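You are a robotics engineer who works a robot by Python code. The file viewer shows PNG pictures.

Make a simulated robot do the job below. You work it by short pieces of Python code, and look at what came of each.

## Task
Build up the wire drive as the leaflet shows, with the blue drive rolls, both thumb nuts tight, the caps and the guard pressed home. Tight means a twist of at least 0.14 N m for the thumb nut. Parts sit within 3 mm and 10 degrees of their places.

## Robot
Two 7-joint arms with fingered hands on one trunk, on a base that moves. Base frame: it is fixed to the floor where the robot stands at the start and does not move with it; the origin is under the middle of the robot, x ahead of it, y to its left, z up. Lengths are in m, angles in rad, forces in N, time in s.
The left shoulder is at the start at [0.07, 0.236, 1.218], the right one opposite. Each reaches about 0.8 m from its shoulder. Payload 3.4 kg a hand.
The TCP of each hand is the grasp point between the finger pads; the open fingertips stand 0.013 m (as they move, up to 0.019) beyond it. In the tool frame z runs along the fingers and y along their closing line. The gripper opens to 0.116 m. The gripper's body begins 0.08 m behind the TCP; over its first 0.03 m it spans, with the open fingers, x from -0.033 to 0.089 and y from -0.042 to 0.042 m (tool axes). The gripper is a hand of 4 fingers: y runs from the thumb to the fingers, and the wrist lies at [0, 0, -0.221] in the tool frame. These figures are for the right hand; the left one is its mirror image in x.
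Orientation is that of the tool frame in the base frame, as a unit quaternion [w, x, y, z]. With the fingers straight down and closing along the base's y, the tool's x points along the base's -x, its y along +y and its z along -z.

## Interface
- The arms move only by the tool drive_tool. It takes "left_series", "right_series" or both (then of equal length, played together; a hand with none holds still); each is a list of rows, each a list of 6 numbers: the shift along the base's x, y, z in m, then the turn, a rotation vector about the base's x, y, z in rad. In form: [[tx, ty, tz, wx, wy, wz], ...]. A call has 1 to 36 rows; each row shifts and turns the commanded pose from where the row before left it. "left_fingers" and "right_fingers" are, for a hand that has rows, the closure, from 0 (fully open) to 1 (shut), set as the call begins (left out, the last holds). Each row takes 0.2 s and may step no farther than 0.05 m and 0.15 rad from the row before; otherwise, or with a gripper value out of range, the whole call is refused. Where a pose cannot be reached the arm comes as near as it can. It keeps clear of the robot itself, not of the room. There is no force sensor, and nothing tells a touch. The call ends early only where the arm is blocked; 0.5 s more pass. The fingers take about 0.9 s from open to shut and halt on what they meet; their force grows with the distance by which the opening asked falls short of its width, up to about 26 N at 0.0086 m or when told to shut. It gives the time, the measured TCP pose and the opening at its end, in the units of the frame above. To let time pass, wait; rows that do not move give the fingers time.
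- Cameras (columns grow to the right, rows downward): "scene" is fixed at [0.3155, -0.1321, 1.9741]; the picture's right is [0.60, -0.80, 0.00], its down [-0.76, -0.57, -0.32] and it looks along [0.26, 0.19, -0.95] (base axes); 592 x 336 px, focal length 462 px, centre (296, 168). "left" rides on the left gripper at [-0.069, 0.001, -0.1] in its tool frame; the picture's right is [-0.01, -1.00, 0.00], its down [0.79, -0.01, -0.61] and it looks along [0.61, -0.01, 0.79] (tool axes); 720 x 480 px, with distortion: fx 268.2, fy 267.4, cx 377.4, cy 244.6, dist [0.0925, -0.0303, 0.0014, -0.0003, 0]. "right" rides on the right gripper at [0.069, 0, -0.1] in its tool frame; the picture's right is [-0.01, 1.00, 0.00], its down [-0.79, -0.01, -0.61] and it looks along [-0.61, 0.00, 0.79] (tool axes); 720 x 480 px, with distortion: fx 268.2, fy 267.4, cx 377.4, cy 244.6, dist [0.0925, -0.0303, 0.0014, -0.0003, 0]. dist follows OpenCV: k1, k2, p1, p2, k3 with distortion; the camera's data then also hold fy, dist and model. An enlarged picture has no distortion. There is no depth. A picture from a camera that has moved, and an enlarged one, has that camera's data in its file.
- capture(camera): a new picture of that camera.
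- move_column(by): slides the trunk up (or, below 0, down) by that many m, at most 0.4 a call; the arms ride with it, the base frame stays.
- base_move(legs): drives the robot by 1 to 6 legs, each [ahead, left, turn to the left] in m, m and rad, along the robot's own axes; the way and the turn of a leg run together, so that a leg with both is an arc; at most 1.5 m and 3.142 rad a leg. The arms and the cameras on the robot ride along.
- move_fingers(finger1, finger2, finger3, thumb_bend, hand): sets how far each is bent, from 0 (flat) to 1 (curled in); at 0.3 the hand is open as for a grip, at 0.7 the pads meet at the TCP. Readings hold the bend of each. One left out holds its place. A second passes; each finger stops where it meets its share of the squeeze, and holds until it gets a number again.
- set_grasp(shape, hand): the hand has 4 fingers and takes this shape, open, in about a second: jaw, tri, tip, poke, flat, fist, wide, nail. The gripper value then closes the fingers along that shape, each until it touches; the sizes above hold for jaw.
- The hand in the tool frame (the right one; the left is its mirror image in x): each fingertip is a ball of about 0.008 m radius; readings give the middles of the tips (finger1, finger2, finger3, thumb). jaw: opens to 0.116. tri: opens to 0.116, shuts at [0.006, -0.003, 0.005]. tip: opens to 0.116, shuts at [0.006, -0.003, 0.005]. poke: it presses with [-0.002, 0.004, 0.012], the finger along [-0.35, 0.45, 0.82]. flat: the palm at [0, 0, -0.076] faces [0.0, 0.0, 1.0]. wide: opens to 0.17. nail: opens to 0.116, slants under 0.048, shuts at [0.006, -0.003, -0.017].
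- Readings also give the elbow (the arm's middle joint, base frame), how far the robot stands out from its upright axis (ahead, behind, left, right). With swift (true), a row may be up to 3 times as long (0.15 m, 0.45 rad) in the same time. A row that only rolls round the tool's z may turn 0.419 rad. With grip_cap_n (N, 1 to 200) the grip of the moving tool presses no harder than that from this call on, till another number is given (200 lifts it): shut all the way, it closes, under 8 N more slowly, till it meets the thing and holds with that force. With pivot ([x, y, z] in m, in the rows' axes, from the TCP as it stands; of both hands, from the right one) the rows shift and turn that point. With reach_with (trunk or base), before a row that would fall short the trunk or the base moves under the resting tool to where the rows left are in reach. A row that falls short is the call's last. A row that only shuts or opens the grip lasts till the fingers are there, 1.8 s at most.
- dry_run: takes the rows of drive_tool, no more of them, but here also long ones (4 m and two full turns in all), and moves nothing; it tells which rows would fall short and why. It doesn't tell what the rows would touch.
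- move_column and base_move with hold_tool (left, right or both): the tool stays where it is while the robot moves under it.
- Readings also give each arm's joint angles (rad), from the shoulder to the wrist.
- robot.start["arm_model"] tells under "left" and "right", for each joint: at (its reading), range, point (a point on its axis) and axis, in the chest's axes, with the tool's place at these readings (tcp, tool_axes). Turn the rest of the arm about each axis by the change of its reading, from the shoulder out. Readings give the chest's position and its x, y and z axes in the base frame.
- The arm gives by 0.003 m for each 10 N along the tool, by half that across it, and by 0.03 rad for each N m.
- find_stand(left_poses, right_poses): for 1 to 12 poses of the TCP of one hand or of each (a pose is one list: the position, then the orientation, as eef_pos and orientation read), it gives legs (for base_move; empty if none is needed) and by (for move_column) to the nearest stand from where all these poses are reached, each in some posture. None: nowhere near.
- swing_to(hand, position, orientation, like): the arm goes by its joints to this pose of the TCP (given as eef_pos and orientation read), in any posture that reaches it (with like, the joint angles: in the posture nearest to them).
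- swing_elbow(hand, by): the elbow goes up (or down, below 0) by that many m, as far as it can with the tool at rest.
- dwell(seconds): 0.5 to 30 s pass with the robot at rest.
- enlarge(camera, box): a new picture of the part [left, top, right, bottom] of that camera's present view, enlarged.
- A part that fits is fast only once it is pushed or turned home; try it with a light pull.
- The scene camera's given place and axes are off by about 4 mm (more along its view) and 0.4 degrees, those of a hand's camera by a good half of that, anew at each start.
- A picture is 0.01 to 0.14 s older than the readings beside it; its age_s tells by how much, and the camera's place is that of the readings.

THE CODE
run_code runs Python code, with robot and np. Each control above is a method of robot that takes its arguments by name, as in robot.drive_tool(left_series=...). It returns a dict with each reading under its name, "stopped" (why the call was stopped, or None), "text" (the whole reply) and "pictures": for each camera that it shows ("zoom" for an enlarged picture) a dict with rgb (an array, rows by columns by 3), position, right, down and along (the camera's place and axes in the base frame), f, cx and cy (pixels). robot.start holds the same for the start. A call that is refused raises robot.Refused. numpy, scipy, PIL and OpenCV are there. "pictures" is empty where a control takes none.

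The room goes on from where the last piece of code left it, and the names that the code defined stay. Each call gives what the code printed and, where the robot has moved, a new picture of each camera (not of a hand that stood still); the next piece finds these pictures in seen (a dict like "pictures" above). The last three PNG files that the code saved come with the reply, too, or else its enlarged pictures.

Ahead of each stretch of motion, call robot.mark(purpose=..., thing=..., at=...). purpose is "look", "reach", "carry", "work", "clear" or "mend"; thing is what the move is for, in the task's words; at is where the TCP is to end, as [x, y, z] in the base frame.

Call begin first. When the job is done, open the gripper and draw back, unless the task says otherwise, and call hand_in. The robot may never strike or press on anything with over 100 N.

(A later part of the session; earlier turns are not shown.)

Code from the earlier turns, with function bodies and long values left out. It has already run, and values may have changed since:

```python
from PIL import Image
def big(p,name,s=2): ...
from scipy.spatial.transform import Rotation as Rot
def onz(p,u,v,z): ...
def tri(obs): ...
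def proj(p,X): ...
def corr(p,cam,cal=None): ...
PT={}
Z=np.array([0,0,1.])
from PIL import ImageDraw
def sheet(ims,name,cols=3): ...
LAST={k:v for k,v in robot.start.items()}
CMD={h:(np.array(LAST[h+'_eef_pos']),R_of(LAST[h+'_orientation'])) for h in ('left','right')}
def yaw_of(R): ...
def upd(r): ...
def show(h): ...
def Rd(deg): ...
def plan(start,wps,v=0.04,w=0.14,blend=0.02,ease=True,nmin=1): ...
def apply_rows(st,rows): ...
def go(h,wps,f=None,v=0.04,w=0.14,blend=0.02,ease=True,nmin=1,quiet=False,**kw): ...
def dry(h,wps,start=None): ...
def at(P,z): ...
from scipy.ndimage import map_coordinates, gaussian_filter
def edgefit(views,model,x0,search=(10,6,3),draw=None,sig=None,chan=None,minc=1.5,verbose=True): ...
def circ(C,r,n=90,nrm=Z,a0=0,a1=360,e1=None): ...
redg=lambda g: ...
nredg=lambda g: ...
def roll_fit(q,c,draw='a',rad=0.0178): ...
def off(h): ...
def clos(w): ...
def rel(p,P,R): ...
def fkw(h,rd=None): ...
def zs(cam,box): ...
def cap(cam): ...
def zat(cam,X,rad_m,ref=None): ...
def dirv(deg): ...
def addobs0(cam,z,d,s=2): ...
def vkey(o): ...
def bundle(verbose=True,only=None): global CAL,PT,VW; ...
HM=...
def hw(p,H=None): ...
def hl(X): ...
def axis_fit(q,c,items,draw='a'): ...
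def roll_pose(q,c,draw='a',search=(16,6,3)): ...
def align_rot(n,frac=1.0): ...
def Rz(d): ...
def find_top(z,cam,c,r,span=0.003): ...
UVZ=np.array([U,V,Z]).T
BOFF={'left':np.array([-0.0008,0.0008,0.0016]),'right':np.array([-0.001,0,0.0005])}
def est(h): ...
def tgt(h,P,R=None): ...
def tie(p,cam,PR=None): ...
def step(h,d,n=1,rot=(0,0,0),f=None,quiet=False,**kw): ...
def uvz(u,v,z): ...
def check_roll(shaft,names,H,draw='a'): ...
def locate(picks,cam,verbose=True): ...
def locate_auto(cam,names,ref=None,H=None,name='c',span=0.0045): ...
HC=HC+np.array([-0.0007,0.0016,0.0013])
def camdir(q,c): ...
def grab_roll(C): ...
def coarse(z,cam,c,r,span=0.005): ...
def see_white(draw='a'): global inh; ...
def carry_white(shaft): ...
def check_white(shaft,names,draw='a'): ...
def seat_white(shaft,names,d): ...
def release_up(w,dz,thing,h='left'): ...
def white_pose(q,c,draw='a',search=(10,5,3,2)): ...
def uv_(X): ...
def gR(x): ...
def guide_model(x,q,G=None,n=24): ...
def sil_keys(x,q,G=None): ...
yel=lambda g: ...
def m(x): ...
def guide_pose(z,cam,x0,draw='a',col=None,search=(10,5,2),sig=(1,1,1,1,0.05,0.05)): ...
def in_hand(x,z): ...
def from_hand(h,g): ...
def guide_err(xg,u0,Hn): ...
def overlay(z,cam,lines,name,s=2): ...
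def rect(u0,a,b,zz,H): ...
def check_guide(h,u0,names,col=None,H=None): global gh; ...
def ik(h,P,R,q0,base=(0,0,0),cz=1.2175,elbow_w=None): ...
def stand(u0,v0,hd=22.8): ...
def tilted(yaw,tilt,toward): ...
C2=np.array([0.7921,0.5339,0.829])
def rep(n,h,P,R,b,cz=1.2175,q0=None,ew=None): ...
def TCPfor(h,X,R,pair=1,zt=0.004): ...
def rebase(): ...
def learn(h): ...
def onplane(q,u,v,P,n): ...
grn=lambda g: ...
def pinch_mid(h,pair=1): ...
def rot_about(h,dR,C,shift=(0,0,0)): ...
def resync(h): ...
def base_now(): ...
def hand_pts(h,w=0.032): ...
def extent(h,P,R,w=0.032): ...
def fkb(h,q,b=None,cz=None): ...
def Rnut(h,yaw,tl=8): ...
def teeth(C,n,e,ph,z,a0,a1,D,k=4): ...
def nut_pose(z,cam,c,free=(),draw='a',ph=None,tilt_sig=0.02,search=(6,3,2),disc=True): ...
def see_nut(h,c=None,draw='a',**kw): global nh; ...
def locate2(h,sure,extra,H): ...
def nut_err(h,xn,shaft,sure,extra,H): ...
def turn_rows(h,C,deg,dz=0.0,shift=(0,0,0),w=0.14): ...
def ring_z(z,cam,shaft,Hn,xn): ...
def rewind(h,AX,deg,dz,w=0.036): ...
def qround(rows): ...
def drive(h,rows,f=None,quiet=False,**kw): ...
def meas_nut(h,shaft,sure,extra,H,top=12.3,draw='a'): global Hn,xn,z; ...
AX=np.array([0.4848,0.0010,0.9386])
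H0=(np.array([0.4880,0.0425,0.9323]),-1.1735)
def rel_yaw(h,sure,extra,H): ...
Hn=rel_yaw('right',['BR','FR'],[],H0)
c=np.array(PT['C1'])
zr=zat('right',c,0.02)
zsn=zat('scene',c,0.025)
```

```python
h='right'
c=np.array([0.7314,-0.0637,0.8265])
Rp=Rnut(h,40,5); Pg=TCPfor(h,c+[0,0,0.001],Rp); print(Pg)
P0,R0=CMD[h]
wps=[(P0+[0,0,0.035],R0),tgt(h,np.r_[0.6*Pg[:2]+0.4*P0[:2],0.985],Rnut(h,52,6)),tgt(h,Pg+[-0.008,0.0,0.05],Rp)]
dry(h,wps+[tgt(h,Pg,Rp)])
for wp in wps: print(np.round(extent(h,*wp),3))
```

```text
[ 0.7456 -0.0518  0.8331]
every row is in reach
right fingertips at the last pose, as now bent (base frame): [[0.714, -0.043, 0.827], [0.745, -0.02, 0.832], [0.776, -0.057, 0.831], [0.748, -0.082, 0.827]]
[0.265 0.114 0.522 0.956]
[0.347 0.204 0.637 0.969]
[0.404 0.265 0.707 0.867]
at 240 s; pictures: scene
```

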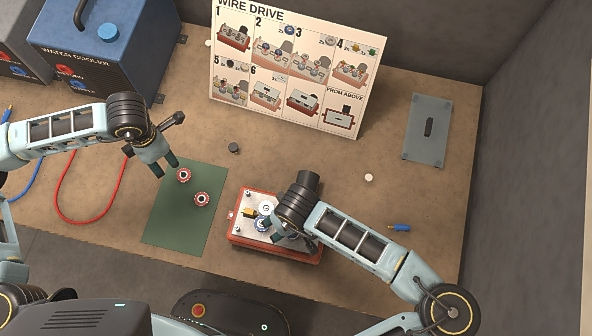

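```python
robot.mark(purpose='reach',thing='cap',at=[float(v) for v in Pg])
go(h,wps,f=clos(0.034),v=0.035,w=0.12,blend=0.03)
learn(h); print(BOFF[h])
z1=zat(h,c,0.018); big(z1,'a',1)
```

```text
t 243.7 right P [ 0.738  -0.0525  0.8844] yaw 40.2 err mm [ 0.3722 -1.1872  1.3158] rot deg [0.11 0.03 0.17] w 0.0335 stopped None
   q [1.567, 0.846, -1.782, 1.279, -1.524, 1.276, 1.707] elbow [0.4987, -0.2706, 1.165]
   tips [[0.0184, 0.0253, 0.0042], [-0.0196, 0.0249, 0.0051], [-0.019, -0.0254, 0.005], [0.0192, -0.0249, 0.0046]] bend [0.58, 0.58, 0.58, 0.58]
[ 0.0001 -0.0006  0.0002]
at 244 s; pictures: scene, right, a.png
```

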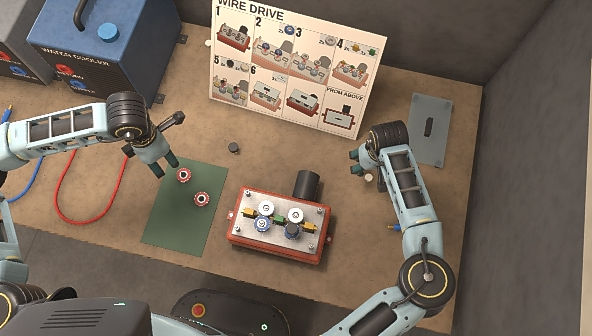

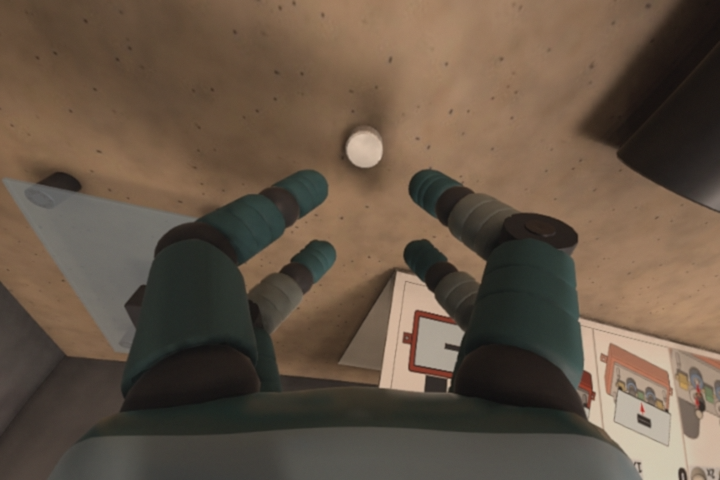

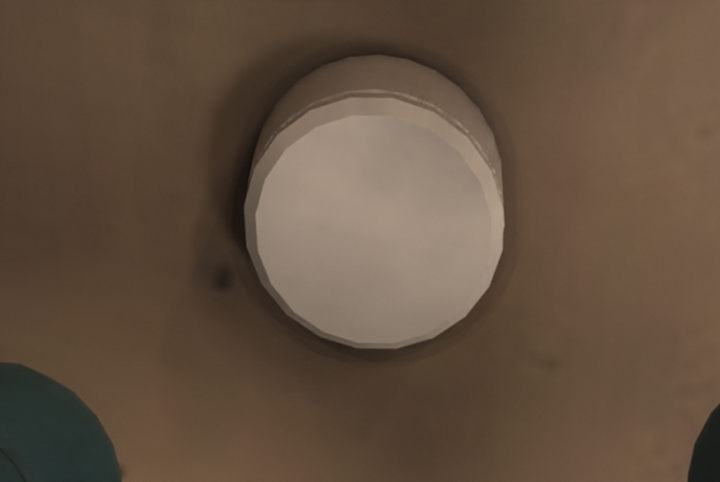

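```python
q1=corr(z1,'right'); q0=corr(zr,'right'); qs=corr(zsn,'scene')
X=tri([(q1,372,230),(qs,1011-720,172)]) if False else None
# top centre by hand
for zz in [0.824,0.826,0.828,0.830]:
    print(zz,onz(q1,373,230,zz),onz(q0,213,246,zz),onz(qs,291,171,zz), 'dia',np.linalg.norm(onz(q1,245,222,zz-0.001)-onz(q1,505,222,zz-0.001)))
```

```text
0.824 [ 0.7312 -0.0627  0.824 ] [ 0.7358 -0.0647  0.824 ] [ 0.7319 -0.0635  0.824 ] dia 0.02142805821649212
0.826 [ 0.7305 -0.0632  0.826 ] [ 0.7331 -0.0646  0.826 ] [ 0.7311 -0.0636  0.826 ] dia 0.021148556859058677
0.828 [ 0.7298 -0.0637  0.828 ] [ 0.7304 -0.0646  0.828 ] [ 0.7304 -0.0637  0.828 ] dia 0.020869055501625107
0.83 [ 0.7291 -0.0642  0.83  ] [ 0.7277 -0.0645  0.83  ] [ 0.7297 -0.0638  0.83  ] dia 0.020589554144191675
at 244 s; pictures: none, as the robot has not moved
```

```python
c=np.array([0.7298,-0.0638,0.8283])
def capmodel(q,x,D,n=Z):
    e=camdir(q,x[:3]); C=np.array(x[:3])
    return [(circ(C,D['Rd'],40,n,-100,100,e),0),(circ(C-D['ch']*n,D['Rc'],50,n,95,265,e),0),(circ(C-D['H']*n,D['Rb'],40,n,-50,50,e),0),(circ(C-D['ch']*n,D['Rc'],30,n,-60,60,e),0)]
CD=dict(Rd=0.0094,Rc=0.0104,ch=0.001,H=0.0105,Rb=0.0107)
ks=['Rd','Rc','ch','H']
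def m2(x):
    D=dict(CD); D.update(zip(ks,x[2:])); D['Rb']=D['Rc']+0.0003; return capmodel(q1,np.r_[x[:2],c[2]],D)
x=edgefit([q1],m2,[c[0],c[1]]+[CD[k] for k in ks],search=(8,4,2),draw='a',minc=0.5); print(x)
# oblique view
def m3(y):
    D=dict(CD); D.update(zip(ks,x[2:])); D['ch']=y[2]; D['H']=y[3]; D['Rb']=y[4]; return capmodel(q0,np.r_[y[:2],c[2]],D)
y=edgefit([q0],m3,[0.7303,-0.0646,x[4],x[5],x[3]+0.0003],search=(25,10,4,2),draw='b',minc=0.5); print(y)
```

```text
edgefit n 160 inl 158 med 0.23
[ 0.7299 -0.0635  0.0094  0.0104  0.0011  0.0092]
edgefit n 130 inl 113 med 0.27
[ 0.7307 -0.0644  0.001   0.0101  0.0103]
at 244 s; pictures: a.png, b.png
```

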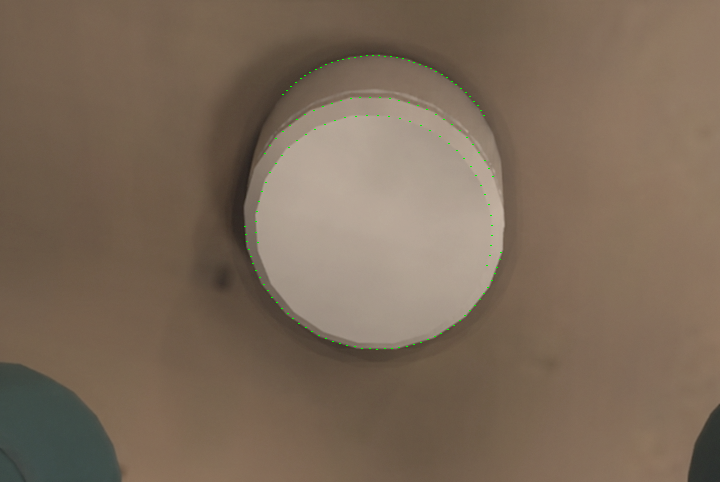

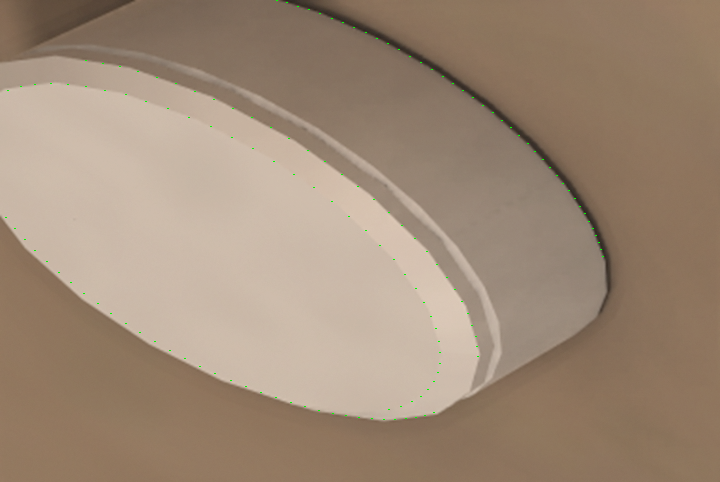

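```python
CD=dict(Rd=0.0094,Rc=0.0104,ch=0.001,H=0.0100,Rb=0.0104)
P,R=est(h); tips=np.array(LAST['right_fingertips'])
zz=zs('right',[250,140,490,300]); q=corr(zz,'right')
I=Image.fromarray(np.clip(255*(zz['rgb']/255.)**0.7,0,255).astype(np.uint8)); D=ImageDraw.Draw(I)
for t in [(0.019,0.025,0.0045),(0.019,-0.025,0.0045),(-0.019,0.025,0.0045),(-0.019,-0.025,0.0045)]:
    X=P+R.apply(t); n=X-q['position']; n/=np.linalg.norm(n)
    for u,v in proj(q,circ(X,0.008,80,n)): D.point((u,v),fill=(255,255,0))
I=I.resize((1440,960),Image.LANCZOS); I.save('a.png')
```

```text
at 244 s; pictures: a.png
```

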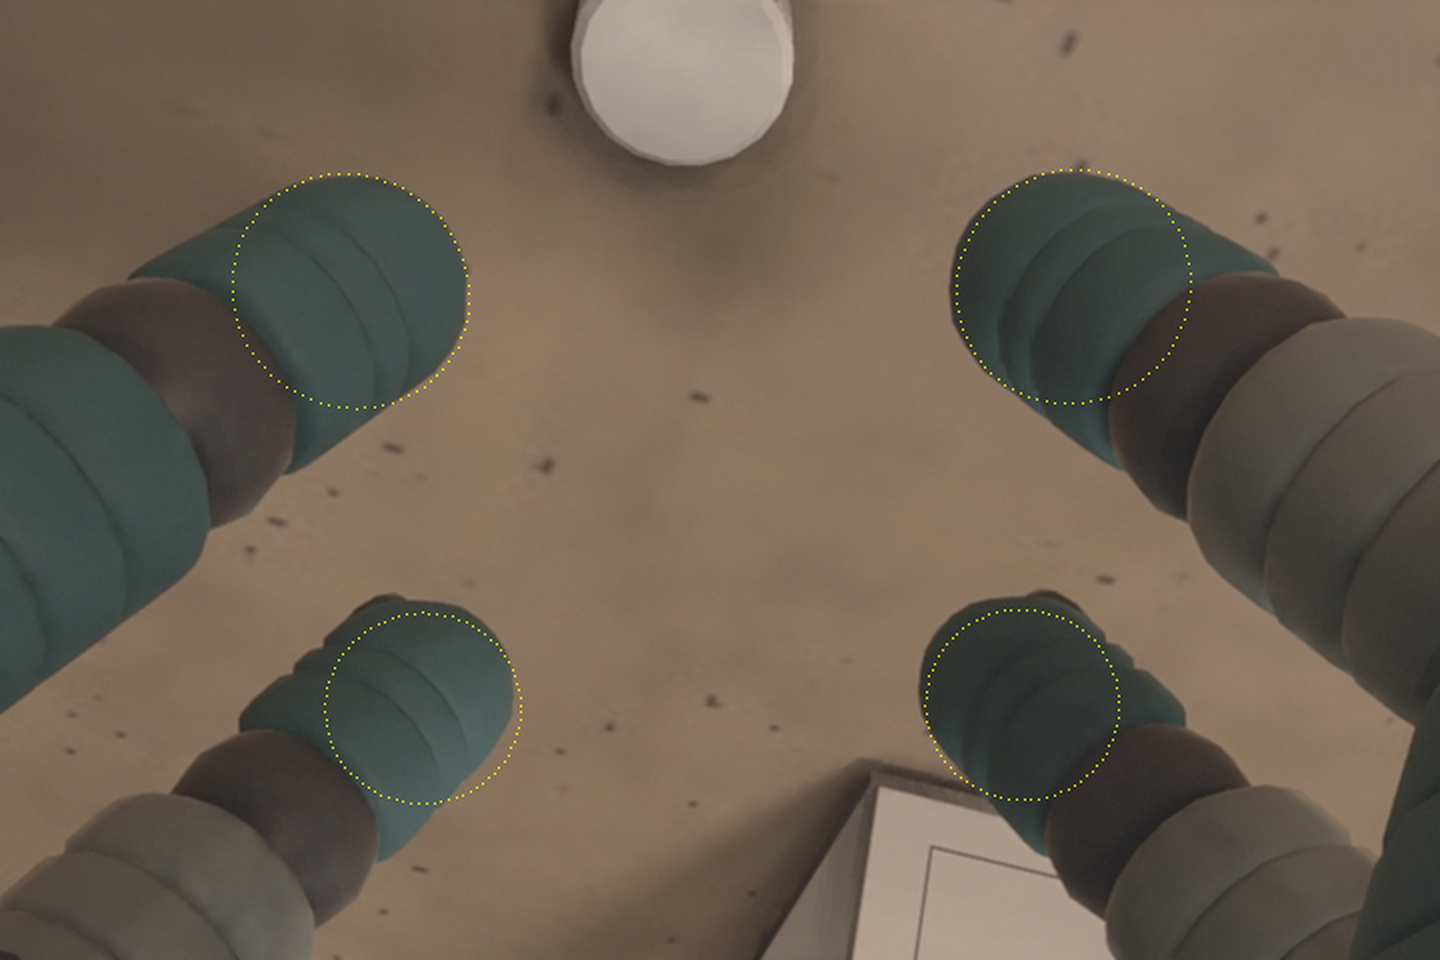

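```python
def cap_pose(z,cam,c,draw='a',tilt_sig=0.01,search=(5,3,2)):
    q=corr(z,cam); c1=coarse(z,cam,c,CD['Rd']+0.0005,0.004)
    def m(x):
        n=np.array([x[3],x[4],1.]); n/=np.linalg.norm(n); e=camdir(q,c1); C=x[:3]; D=CD
        return [(circ(C,D['Rd'],50,n,-75,75,e),0),(circ(C-D['ch']*n,D['Rc'],50,n,125,235,e),0),(circ(C-D['H']*n,D['Rb'],50,n,-50,50,e),0),(circ(C-D['ch']*n,D['Rc'],40,n,-60,60,e),0)]
    x=edgefit([q],m,np.r_[c1,0,0],search=search,draw=draw,sig=[1,1,1,tilt_sig,tilt_sig],minc=0.4)
    P,R=z['tcp']; print('cap top',x[:3],'tilt',np.degrees(x[3:]).round(1),'in hand',(R.inv().apply(x[:3]-P)*1000).round(2)); return x
xc=cap_pose(z1,h,c)
c=np.array([0.7299,-0.0635,0.8284])
Pg=c-Rp.apply([0.019,0,0.007]); print(Pg)
go(h,[tgt(h,Pg+[0,0,0.015],Rp),tgt(h,Pg,Rp)],f=clos(0.030),v=0.012,blend=0.008)
z2=zat(h,c,0.02); xc=cap_pose(z2,h,c)
```

```text
edgefit n 188 inl 184 med 0.22
cap top [ 0.7299 -0.0634  0.8281] tilt [ 0.1 -0. ] in hand [18.22 -3.86 53.79]
[ 0.7439 -0.0517  0.837 ]
t 245.5 right P [ 0.7443 -0.0512  0.8391] yaw 40.2 err mm [0.4722 0.0128 2.3158] rot deg [0.11 0.03 0.17] w 0.0287 stopped None
   q [1.473, 0.789, -1.789, 1.178, -1.532, 1.189, 1.669] elbow [0.5021, -0.2524, 1.1468]
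   tips [[0.0184, 0.0226, 0.0054], [-0.0189, 0.0225, 0.005], [-0.0185, -0.0236, 0.0046], [0.019, -0.0231, 0.005]] bend [0.6, 0.59, 0.6, 0.6]
edgefit n 190 inl 190 med 0.17
cap top [ 0.73   -0.065   0.8281] tilt [ 0.2 -0. ] in hand [19.87 -1.21  7.19]
at 246 s; pictures: scene, right, a.png
```

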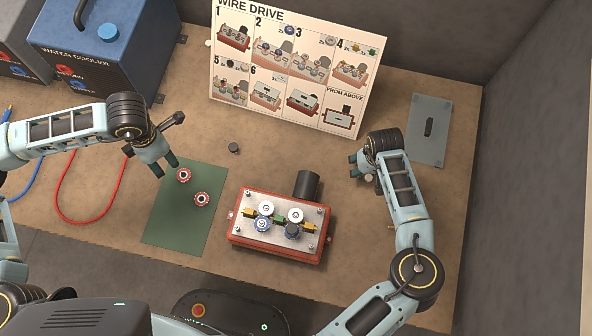

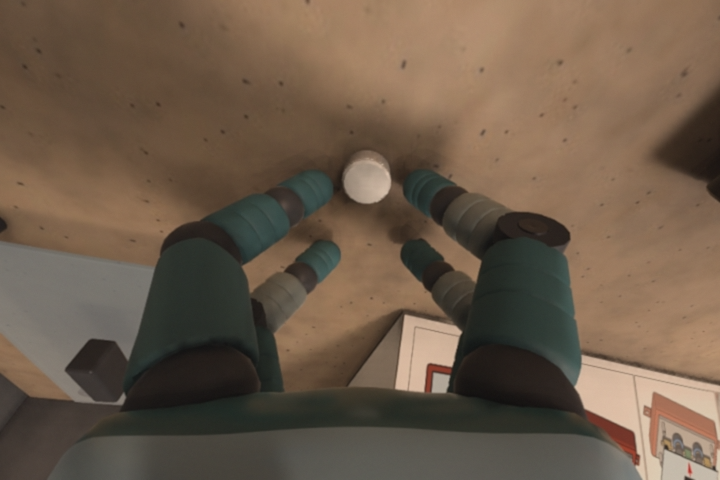

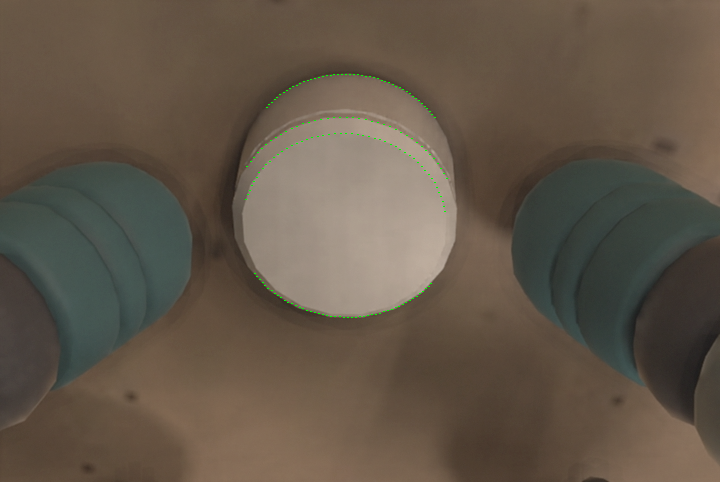

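```python
d=Rp.apply([0.0008,-0.0011,0.0017]); print(d)
step(h,d,quiet=True)
z2=zat(h,c,0.02); xc=cap_pose(z2,h,xc[:3],draw=None)
drive(h,[[0,0,0,0,0,0],[0,0,-0.0003,0,0,0],[0,0,-0.0004,0,0,0],[0]*6,[0]*6],f=clos(0.006),grip_cap_n=9)
z3=zat(h,c,0.02); xc=cap_pose(z3,h,xc[:3],tilt_sig=0.05)
```

```text
[ 0.0002 -0.0013 -0.0018]
edgefit n 189 inl 186 med 0.21
cap top [ 0.7306 -0.0657  0.8278] tilt [0.  0.1] in hand [19.09 -1.    5.8 ]
t 247.6 right P [ 0.744  -0.0502  0.8372] yaw 40.2 err mm [-0.0278  2.3128  2.9158] rot deg [0.11 0.03 0.17] w 0.0133 stopped None
   q [1.47, 0.789, -1.791, 1.176, -1.532, 1.183, 1.667] elbow [0.5013, -0.2524, 1.1438]
   tips [[0.0193, 0.0157, 0.0049], [-0.0192, 0.0063, 0.0005], [-0.0187, -0.0075, 0.0012], [0.0191, -0.0151, 0.0049]] bend [0.64, 0.72, 0.71, 0.65]
edgefit n 167 inl 139 med 0.44
cap top [ 0.7295 -0.0649  0.8277] tilt [-1.1 -3.6] in hand [19.29  0.32  5.15]
at 248 s; pictures: scene, right, a.png
```

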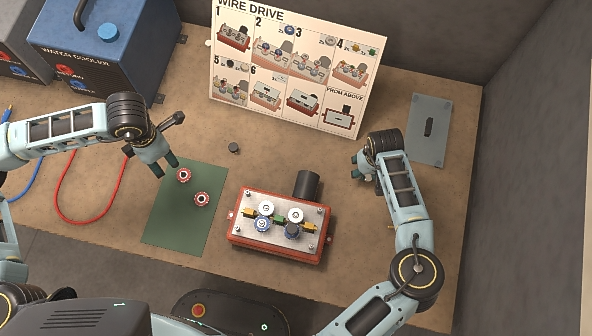

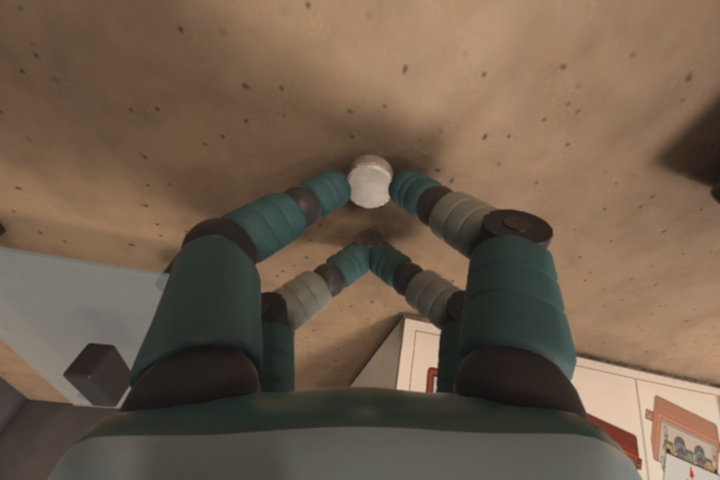

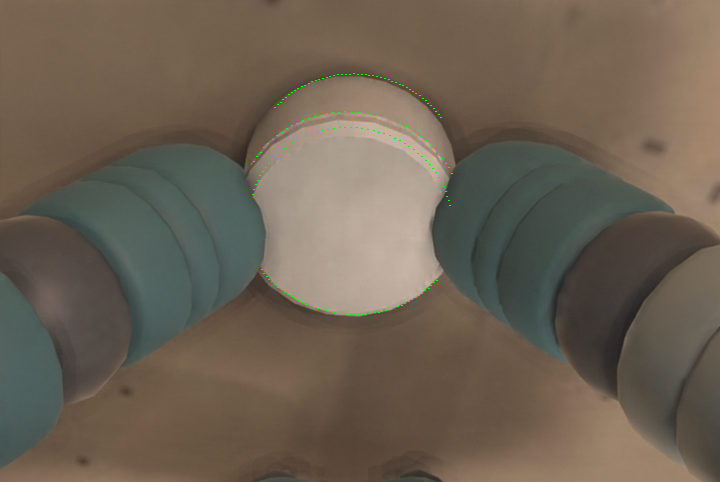

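```python
def cap_pose(z,cam,c,draw='a',tilt_sig=0.05,search=(4,2,1.5),co=True):
    q=corr(z,cam)
    def mk(c1):
        def m(x):
            n=np.array([x[3],x[4],1.]); n/=np.linalg.norm(n); e=camdir(q,c1); C=x[:3]; D=CD
            return [(circ(C,D['Rd'],50,n,-55,55,e),0),(circ(C-D['ch']*n,D['Rc'],50,n,135,225,e),0),(circ(C-D['H']*n,D['Rb'],50,n,-55,55,e),0),(circ(C-D['ch']*n,D['Rc'],40,n,-55,55,e),0),(circ(C-0.0020*n,0.0105,40,n,-50,50,e),0)]
        return m
    im=gaussian_filter(z['rgb'].astype(float),(1,1,0)); G=np.sqrt((np.gradient(im,axis=0)**2+np.gradient(im,axis=1)**2).sum(2)); G=gaussian_filter(np.minimum(G,4),0.8)
    mm=int(0.003/np.linalg.norm(c-q['position'])*q['f']); g=np.arange(-mm,mm+1,1); dx,dy=np.meshgrid(g,g); dd=np.stack([dx.ravel(),dy.ravel()],1); best=None
    e=camdir(q,c); vd=(c-q['position'])/np.linalg.norm(c-q['position'])
    for tl in ([0] if tilt_sig<0.02 else np.radians([-9,-6,-3,0,3,6,9])):
        for dd_ in (-0.002,0,0.002):
            x0=np.r_[c+vd*dd_,(e*np.tan(tl))[:2]]
            uv=proj(q,np.vstack([a for a,_ in mk(c)(x0)])); pts=uv[None]+dd[:,None]-.5
            sc=map_coordinates(G,[pts[...,1],pts[...,0]],order=1).mean(1); i=np.argmax(sc)
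            if best is None or sc[i]>best[0]: best=(sc[i],x0,dd[i])
    x0=best[1].copy(); x0[:3]=onz(q,*(proj(q,x0[:3])[0]+best[2]),x0[2])
    x=edgefit([q],mk(c),x0,search=search,draw=draw,sig=[1,1,1,tilt_sig,tilt_sig],minc=0.4)
    P,R=z['tcp']; print('cap top',x[:3],'tilt',np.degrees(x[3:]).round(1),'in hand',(R.inv().apply(x[:3]-P)*1000).round(2)); return x
_=cap_pose(z2,h,xc[:3],draw=None); xc=cap_pose(z3,h,xc[:3],draw='b')
PRtop=hw(HM['PR'],H0)
robot.mark(purpose='carry',thing='cap',at=[float(v) for v in TCPfor(h,PRtop+[0,0,0.003],Rnut(h,22.8,5))])
ch=est(h)[1].inv().apply(xc[:3]-est(h)[0])
drive(h,[[0,0,0.003,0,0,0],[0,0,0.006,0,0,0],[0,0,0.008,0,0,0],[0,0,0.008,0,0,0]])
P,R=est(h); z4=zat(h,P+R.apply(ch),0.02); xc=cap_pose(z4,h,P+R.apply(ch))
```

```text
edgefit n 230 inl 216 med 0.19
cap top [ 0.7307 -0.0658  0.8277] tilt [ 0.3 -0. ] in hand [19.05 -1.06  5.81]
edgefit n 230 inl 216 med 0.2
cap top [ 0.73   -0.0646  0.8278] tilt [ 0.3 -0.2] in hand [18.75  0.19  5.11]
t 248.9 right P [ 0.7451 -0.0508  0.8592] yaw 40.2 err mm [ 1.0722  1.7128 -0.0842] rot deg [0.11 0.03 0.17] w 0.0104 stopped None
   q [1.51, 0.81, -1.777, 1.211, -1.531, 1.23, 1.679] elbow [0.5015, -0.2578, 1.1562]
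   tips [[0.019, 0.009, 0.0032], [-0.0194, 0.0057, 0.0016], [-0.0196, -0.006, 0.0019], [0.0188, -0.0101, 0.0029]] bend [0.7, 0.72, 0.71, 0.67]
edgefit n 206 inl 186 med 0.37
cap top [ 0.7303 -0.066   0.8506] tilt [-7.7 -5. ] in hand [19.58 -1.01  7.2 ]
at 249 s; pictures: scene, right, b.png, a.png
```

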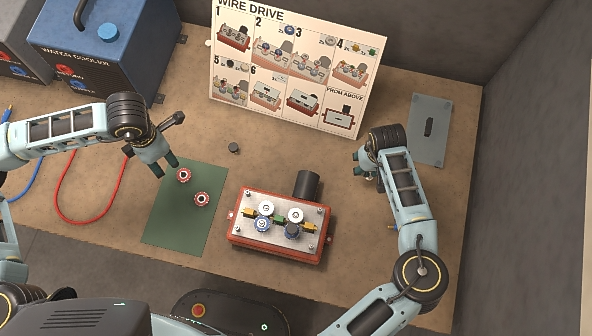

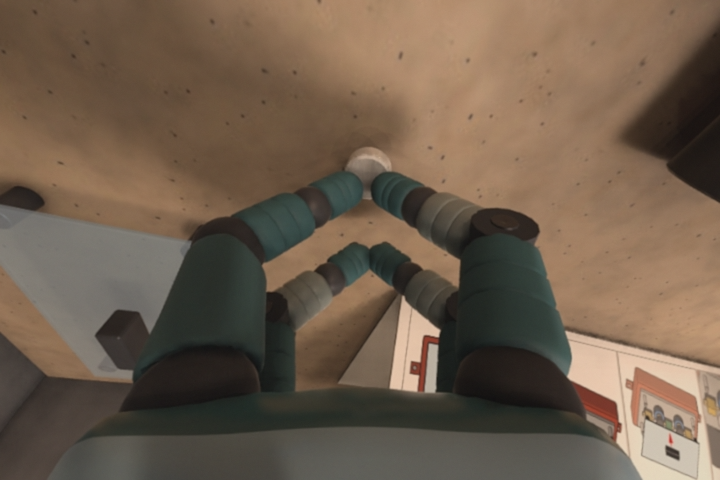

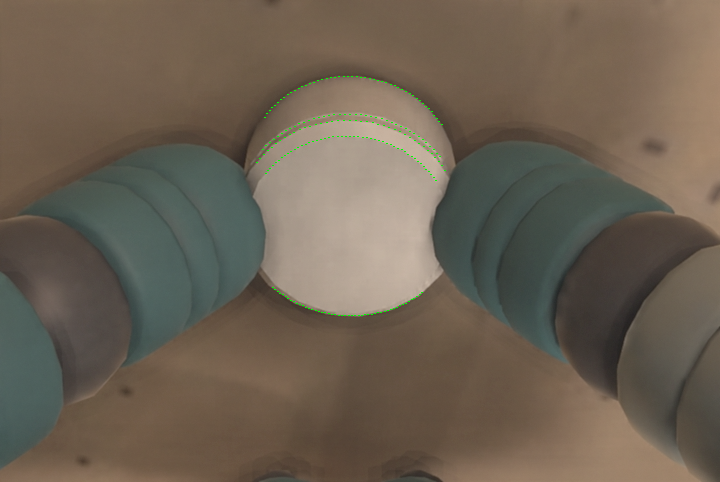

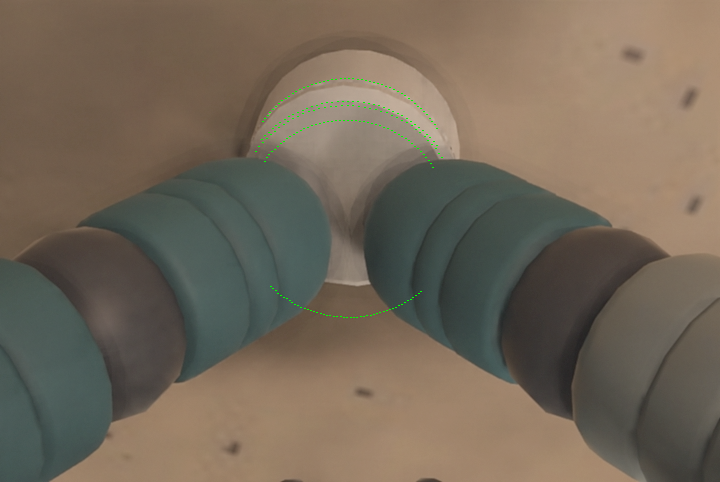

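```python
P,R=est(h)
z5=zat(h,P+R.apply([0.019,0,0.011]),0.02)
xc=cap_pose(z5,h,P+R.apply([0.019,0,0.0115]))
zs_=zat('scene',P+R.apply([0.019,0,0.011]),0.03); big(zs_,'b',1.5)
print(LAST['right_fingertips'])
```

```text
edgefit n 217 inl 204 med 0.2
cap top [ 0.73   -0.0661  0.8466] tilt [ 0.2 -3.9] in hand [20.26 -0.87 11.17]
[[0.019, 0.009, 0.0032], [-0.0194, 0.0057, 0.0016], [-0.0196, -0.006, 0.0019], [0.0188, -0.0101, 0.0029]]
at 249 s; pictures: a.png, b.png
```

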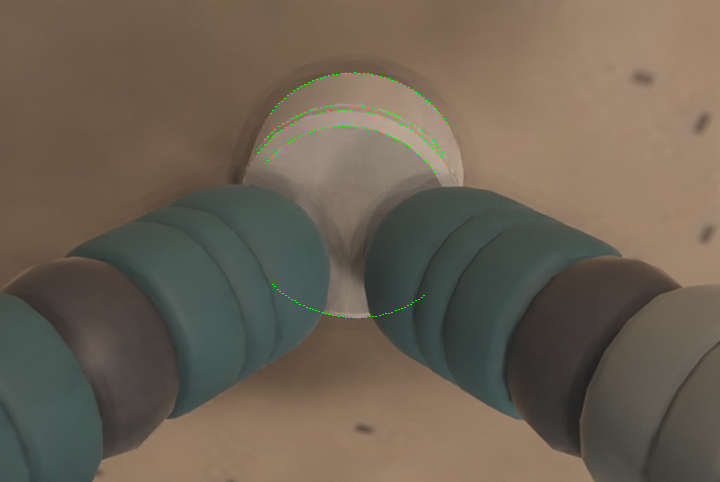

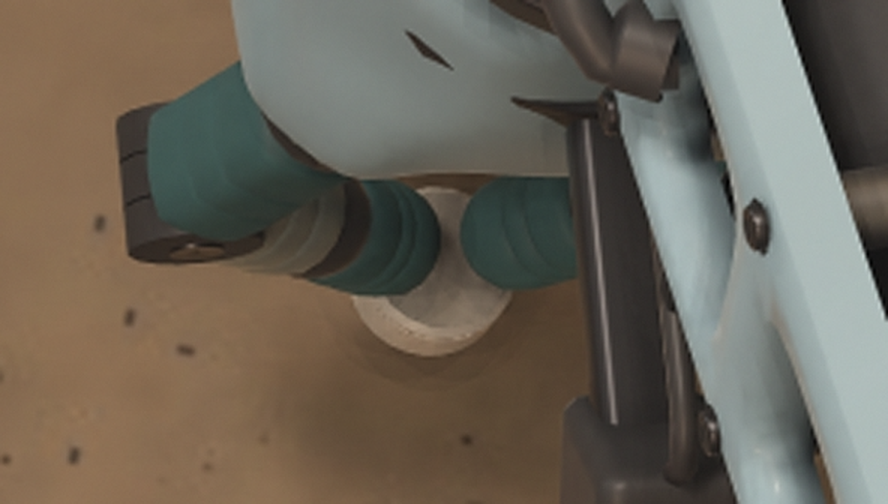

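```python
upd(robot.dwell(seconds=1.5)); show(h)
P,R=est(h); z5=zat(h,P+R.apply([0.019,0,0.011]),0.02)
xc=cap_pose(z5,h,P+R.apply([0.020,-0.0009,0.0112]))
```

```text
t 250.4 right P [ 0.7452 -0.0507  0.8591] yaw 40.2 err mm [ 1.1722  1.8128 -0.1842] rot deg [0.11 0.03 0.17] w 0.0103 stopped None
   q [1.51, 0.81, -1.777, 1.21, -1.531, 1.23, 1.677] elbow [0.5009, -0.2579, 1.1555]
   tips [[0.019, 0.009, 0.0032], [-0.0194, 0.0057, 0.0016], [-0.0196, -0.006, 0.0019], [0.0188, -0.0101, 0.0029]] bend [0.7, 0.72, 0.71, 0.67]
edgefit n 220 inl 205 med 0.25
cap top [ 0.73   -0.0661  0.8466] tilt [ 0.1 -3.9] in hand [20.27 -0.86 11.17]
at 250 s; pictures: scene, a.png
```

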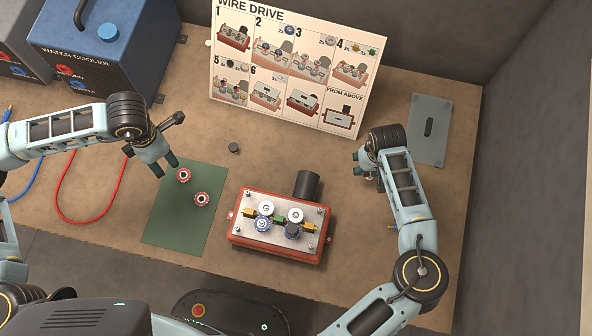

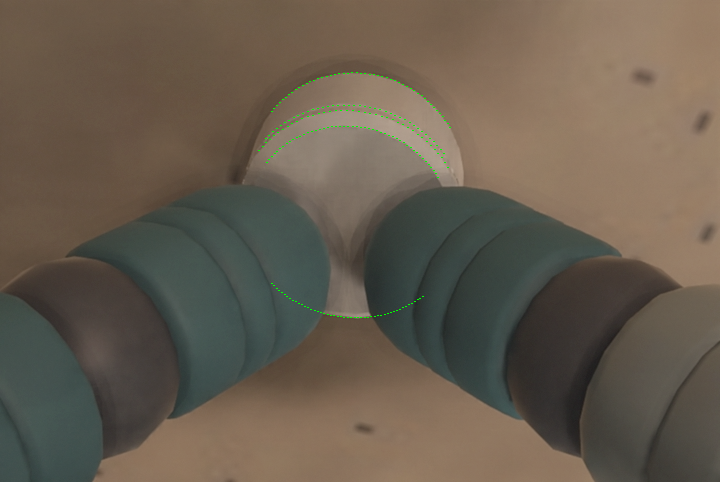

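```python
P,R=z5['tcp']; n=np.array([xc[3],xc[4],1.]); n/=np.linalg.norm(n)
ch=(R.inv().apply(xc[:3]-P),R.inv().apply(n)); print(ch)
def level_R(R0,nt):
    n=R0.apply(nt); ax=np.cross(n,Z); return Rot.from_rotvec(ax/np.linalg.norm(ax)*np.arcsin(np.linalg.norm(ax)))*R0
Rq=level_R(Rnut(h,30,5),ch[1])
PRtop=hw(HM['PR'],H0); Ph=PRtop+[0,0,0.010+0.007]-Rq.apply(ch[0]); print(Ph,PRtop)
P0,R0=CMD[h]
wps=[(P0+[-0.01,0,0.085],R0),tgt(h,np.r_[0.5*(P0[:2]+Ph[:2]),0.985],Rnut(h,34,5)),tgt(h,Ph+[0.005,0,0.028],Rq),tgt(h,Ph,Rq)]
dry(h,wps)
rows=plan(CMD[h],wps,0.028,0.1,0.025); print(len(rows))
Pp=np.cumsum(np.array(rows)[:,:3],0)+P0
print(np.array([np.r_[((p+Rq.apply(ch[0]))-HC)@UVZ*1000-[0,0,10]] for p in Pp]).round(0))
```

```text
(array([ 0.0203, -0.0009,  0.0112]), array([-0.0462, -0.0525, -0.9976]))
[0.5358 0.0278 0.9499] [0.5194 0.0167 0.9209]
every row is in reach
right fingertips at the last pose, as now bent (base frame): [[0.515, 0.027, 0.946], [0.549, 0.044, 0.949], [0.555, 0.033, 0.95], [0.524, 0.011, 0.947]]
14
[[192. 179. -85.]
 [190. 176. -59.]
 [189. 173. -33.]
 [182. 165. -10.]
 [165. 149.   2.]
 [148. 132.  11.]
 [130. 115.  21.]
 [112.  98.  27.]
 [ 94.  79.  28.]
 [ 75.  61.  26.]
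 [ 57.  42.  25.]
 [ 41.  25.  15.]
 [ 37.  20.   1.]
 [ 37.  19.  -5.]]
at 250 s; pictures: scene
```

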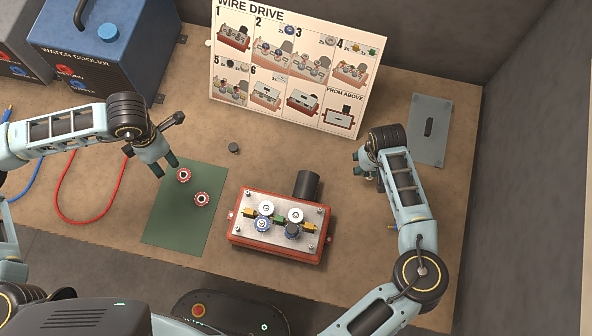

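```python
drive(h,rows); learn(h)
def cap_meas(h,pin,sure,extra,H,draw='a'):
    global xc,ch,Hn,z5
    P,R=est(h); c=P+R.apply(ch[0]); z5=zat(h,c,0.02); xc=cap_pose(z5,h,c,draw=draw)
    P,R=z5['tcp']; n=np.array([xc[3],xc[4],1.]); n/=np.linalg.norm(n); ch=(R.inv().apply(xc[:3]-P),R.inv().apply(n))
    Hn=locate2(h,sure,extra,H); e=(xc[:3]-CD['H']*n-hw(HM[pin],Hn))@UVZ*1000
    print('cap bottom minus pin top (u,v,z)',e.round(2),'tilt (u,v)',np.degrees(n@UVZ)[:2].round(1)); return e
big(cap(h),'b',1)
e=cap_meas(h,'PR',['DL','FR'],[],H0)
```

```text
t 253.8 right P [0.5337 0.0299 0.9521] yaw 30.1 err mm [-2.0278  1.5128  2.4158] rot deg [0.01 0.14 0.02] w 0.0103 stopped None
   q [1.751, 0.848, -1.777, 2.059, -1.564, 1.478, 2.651] elbow [0.4969, -0.2677, 1.2055]
   tips [[0.019, 0.009, 0.0032], [-0.0194, 0.0057, 0.0016], [-0.0196, -0.006, 0.0019], [0.0188, -0.0101, 0.0029]] bend [0.7, 0.72, 0.71, 0.67]
edgefit n 220 inl 196 med 0.26
cap top [0.5192 0.017  0.9382] tilt [ 0.7 -0.3] in hand [20.2  -0.77 11.24]
locate: dC [ 2.64 -2.48 -1.6 ] dang 0.0 tilt [-0. -0.] res [0.]
cap bottom minus pin top (u,v,z) [-2.59 -1.52  8.29] tilt (u,v) [0.6 0.5]
at 254 s; pictures: scene, right, b.png, a.png
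```

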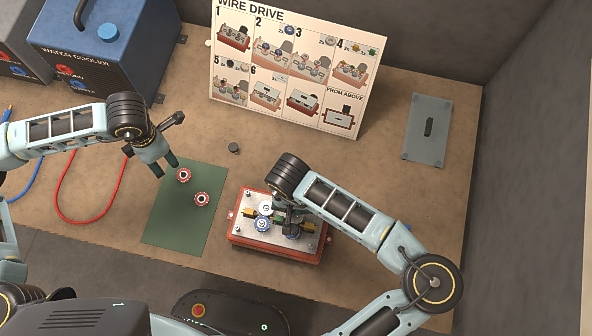

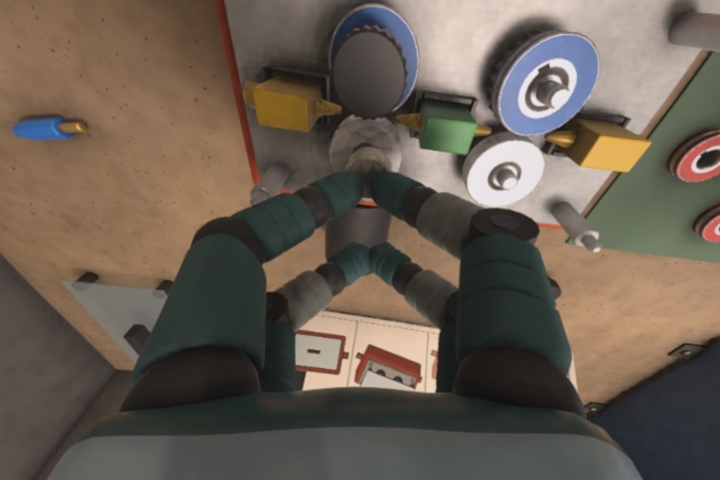

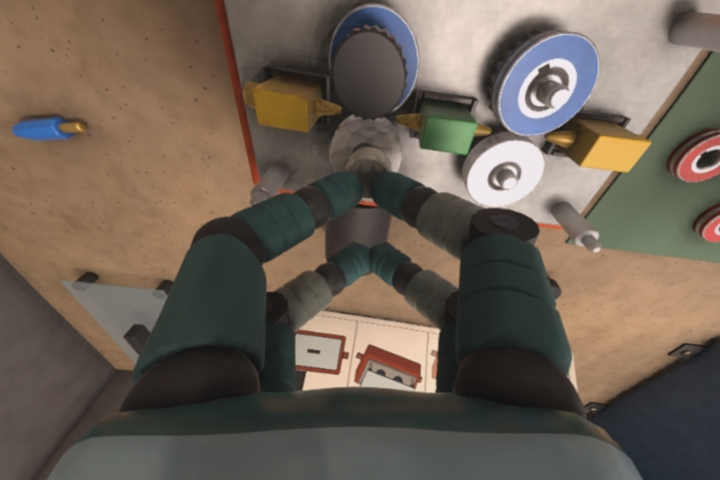

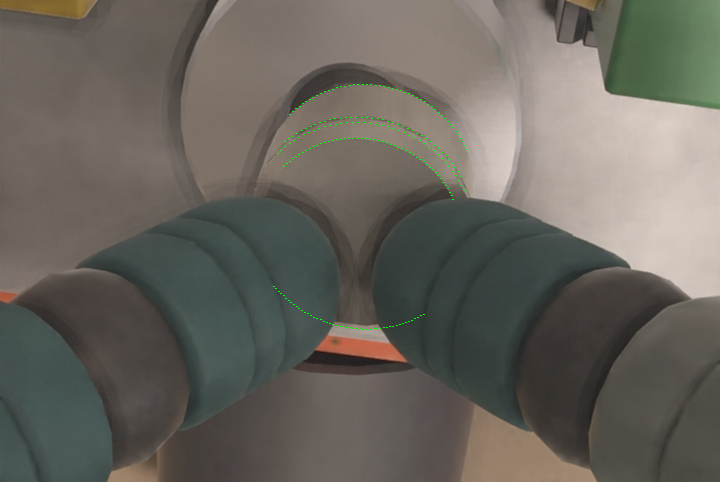

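```python
e=cap_meas(h,'PR',['DL','PL'],['BL'],H0,draw=None)
# cross-check with the nut, which is concentric with DR
zn=zat(h,hw(HM['DR'],Hn)+[0,0,0.012],0.022); xn2=nut_pose(zn,h,hw(HM['DR'],Hn)+[0,0,0.0127],tilt_sig=0.003,draw='a'); print((xn2[:3]-hw(HM['DR'],Hn))@UVZ*1000)
```

```text
edgefit n 211 inl 192 med 0.24
cap top [0.5192 0.0171 0.9383] tilt [ 0.7 -0.2] in hand [20.21 -0.75 11.13]
locate: dC [ 2.72 -2.77 -0.98] dang 0.08 tilt [ 0.0001 -0.0002] res [0.02 0.02]
locate: dC [ 2.69 -2.87 -0.84] dang -0.01 tilt [ 0.0006 -0.0002] res [0.05 0.07 0.03]
cap bottom minus pin top (u,v,z) [-2.98 -1.46  7.64] tilt (u,v) [0.4 0.6]
edgefit n 213 inl 180 med 0.18
nut top [ 0.4865 -0.0001  0.9385] tilt deg [0.09 0.04] phase 13.2 {}
[ 0.3049 -0.0767 12.7849]
at 254 s; pictures: c.png, a.png
```

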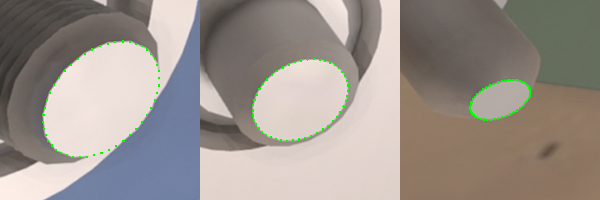

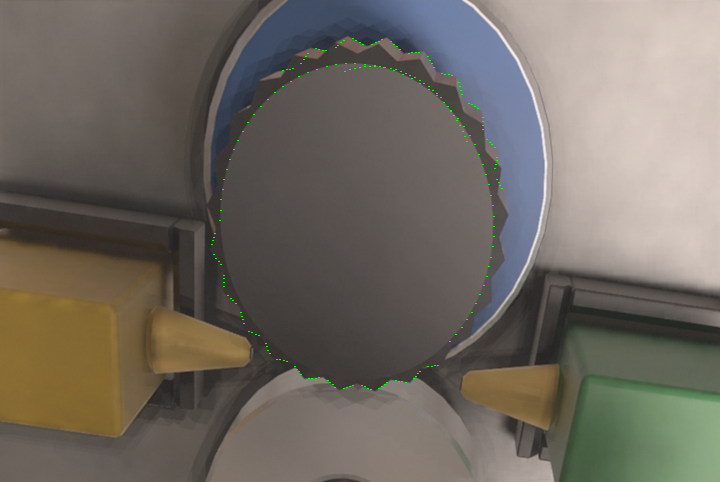

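```python
d=uvz([3.1,1.5,-6.0]); print(d)
drive(h,[[*(d*[0.6,0.6,0.3]),0,0,0],[*(d*[0.4,0.4,0.45]),0,0,0],[*(d*[0,0,0.25]),0,0,0]])
e=cap_meas(h,'PR',['DL','PL'],['BL'],Hn)
```

```text
Traceback (most recent call last):
  File "code144", line 1, in <module>
    d=uvz([3.1,1.5,-6.0]); print(d)
TypeError: uvz() missing 2 required positional arguments: 'v' and 'z'
at 254 s; pictures: none, as the robot has not moved
```

```python
d=uvz(3.1,1.5,-6.0); print(d); assert np.linalg.norm(d)<0.01
drive(h,[[*(d*[0.6,0.6,0.3]),0,0,0],[*(d*[0.4,0.4,0.45]),0,0,0],[*(d*[0,0,0.25]),0,0,0]])
e=cap_meas(h,'PR',['DL','PL'],['BL'],Hn)
```

```text
[ 0.0026 -0.0023 -0.006 ]
t 254.7 right P [0.5364 0.0276 0.9446] yaw 30.2 err mm [-1.9278  1.5128  0.9158] rot deg [-0.14  0.22  0.13] w 0.0103 stopped None
   q [1.74, 0.857, -1.784, 2.054, -1.576, 1.47, 2.639] elbow [0.4967, -0.2713, 1.203]
   tips [[0.019, 0.009, 0.0032], [-0.0194, 0.0057, 0.0016], [-0.0196, -0.006, 0.0019], [0.0188, -0.0101, 0.0029]] bend [0.7, 0.72, 0.71, 0.67]
edgefit n 220 inl 202 med 0.27
cap top [0.5217 0.0147 0.9325] tilt [ 0.8 -0.4] in hand [20.29 -0.76 10.95]
locate: dC [ 2.11 -2.88 -1.75] dang 0.1 tilt [ 0.0001 -0.0002] res [0.02 0.03]
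locate: dC [ 2.06 -2.91 -1.75] dang 0.02 tilt [ 0.0004 -0.0003] res [0.05 0.06 0.02]
cap bottom minus pin top (u,v,z) [0.38 0.55 2.75] tilt (u,v) [0.7 0.5]
at 255 s; pictures: scene, right, a.png, c.png
```

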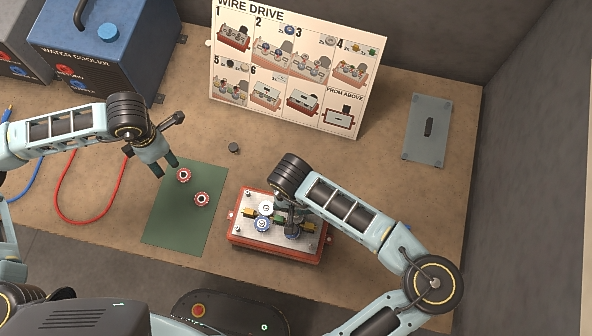

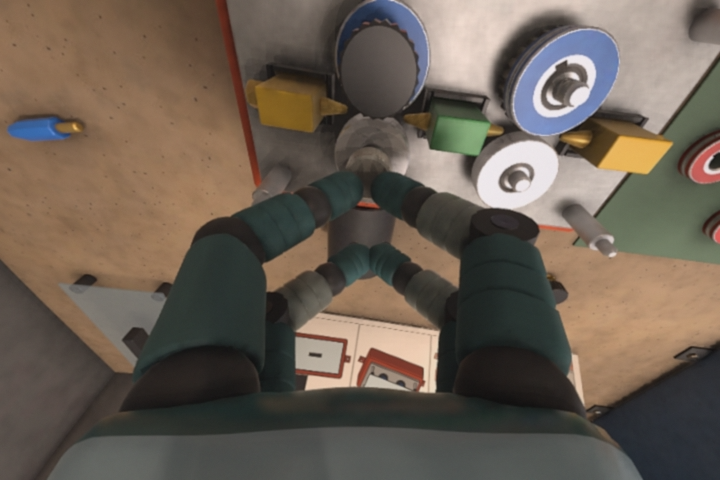

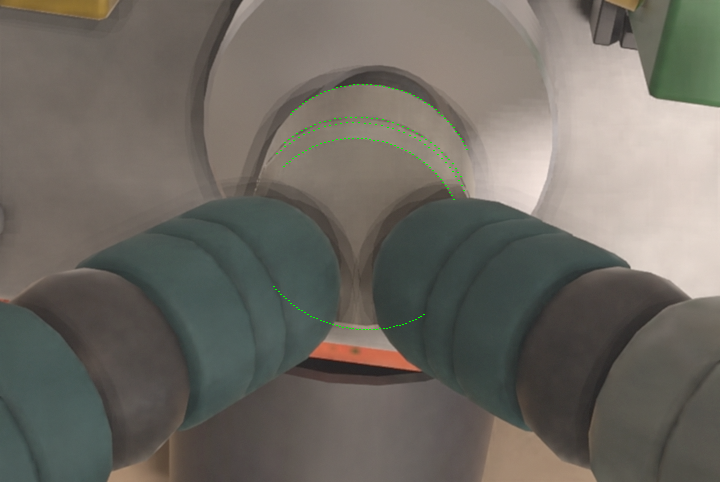

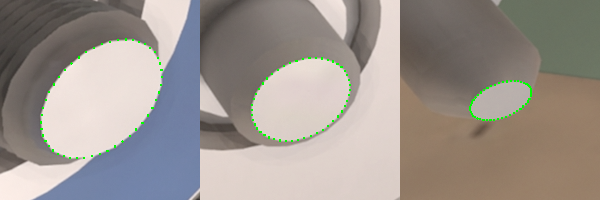

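```python
d=uvz(-0.2,-0.4,0)
drive(h,[[d[0],d[1],-0.0015,0,0,0],[0,0,-0.0018,0,0,0],[0,0,-0.0018,0,0,0],[0,0,-0.0014,0,0,0]])
e=cap_meas(h,'PR',['DL','PL'],['BL'],Hn)
```

```text
t 255.8 right P [0.5367 0.0279 0.9392] yaw 30.1 err mm [-1.2278  1.8128  2.0158] rot deg [-0.19  0.44  0.01] w 0.0104 stopped None
   q [1.728, 0.853, -1.789, 2.049, -1.587, 1.461, 2.639] elbow [0.4981, -0.2687, 1.2015]
   tips [[0.0189, 0.0096, 0.0021], [-0.0194, 0.0057, 0.0016], [-0.0196, -0.006, 0.0019], [0.0188, -0.0101, 0.0029]] bend [0.7, 0.72, 0.71, 0.67]
edgefit n 213 inl 190 med 0.26
cap top [0.5213 0.0147 0.9254] tilt [3.1 0.9] in hand [20.29 -0.72 11.51]
locate: dC [ 2.1  -2.73 -2.33] dang 0.1 tilt [ 0.0001 -0.0002] res [0.02 0.03]
locate: dC [ 2.06 -2.78 -2.29] dang 0.0 tilt [ 0.0006 -0.0004] res [0.06 0.08 0.03]
cap bottom minus pin top (u,v,z) [ 0.33 -0.34 -3.72] tilt (u,v) [0.4 3.2]
at 256 s; pictures: scene, right, a.png, c.png
```

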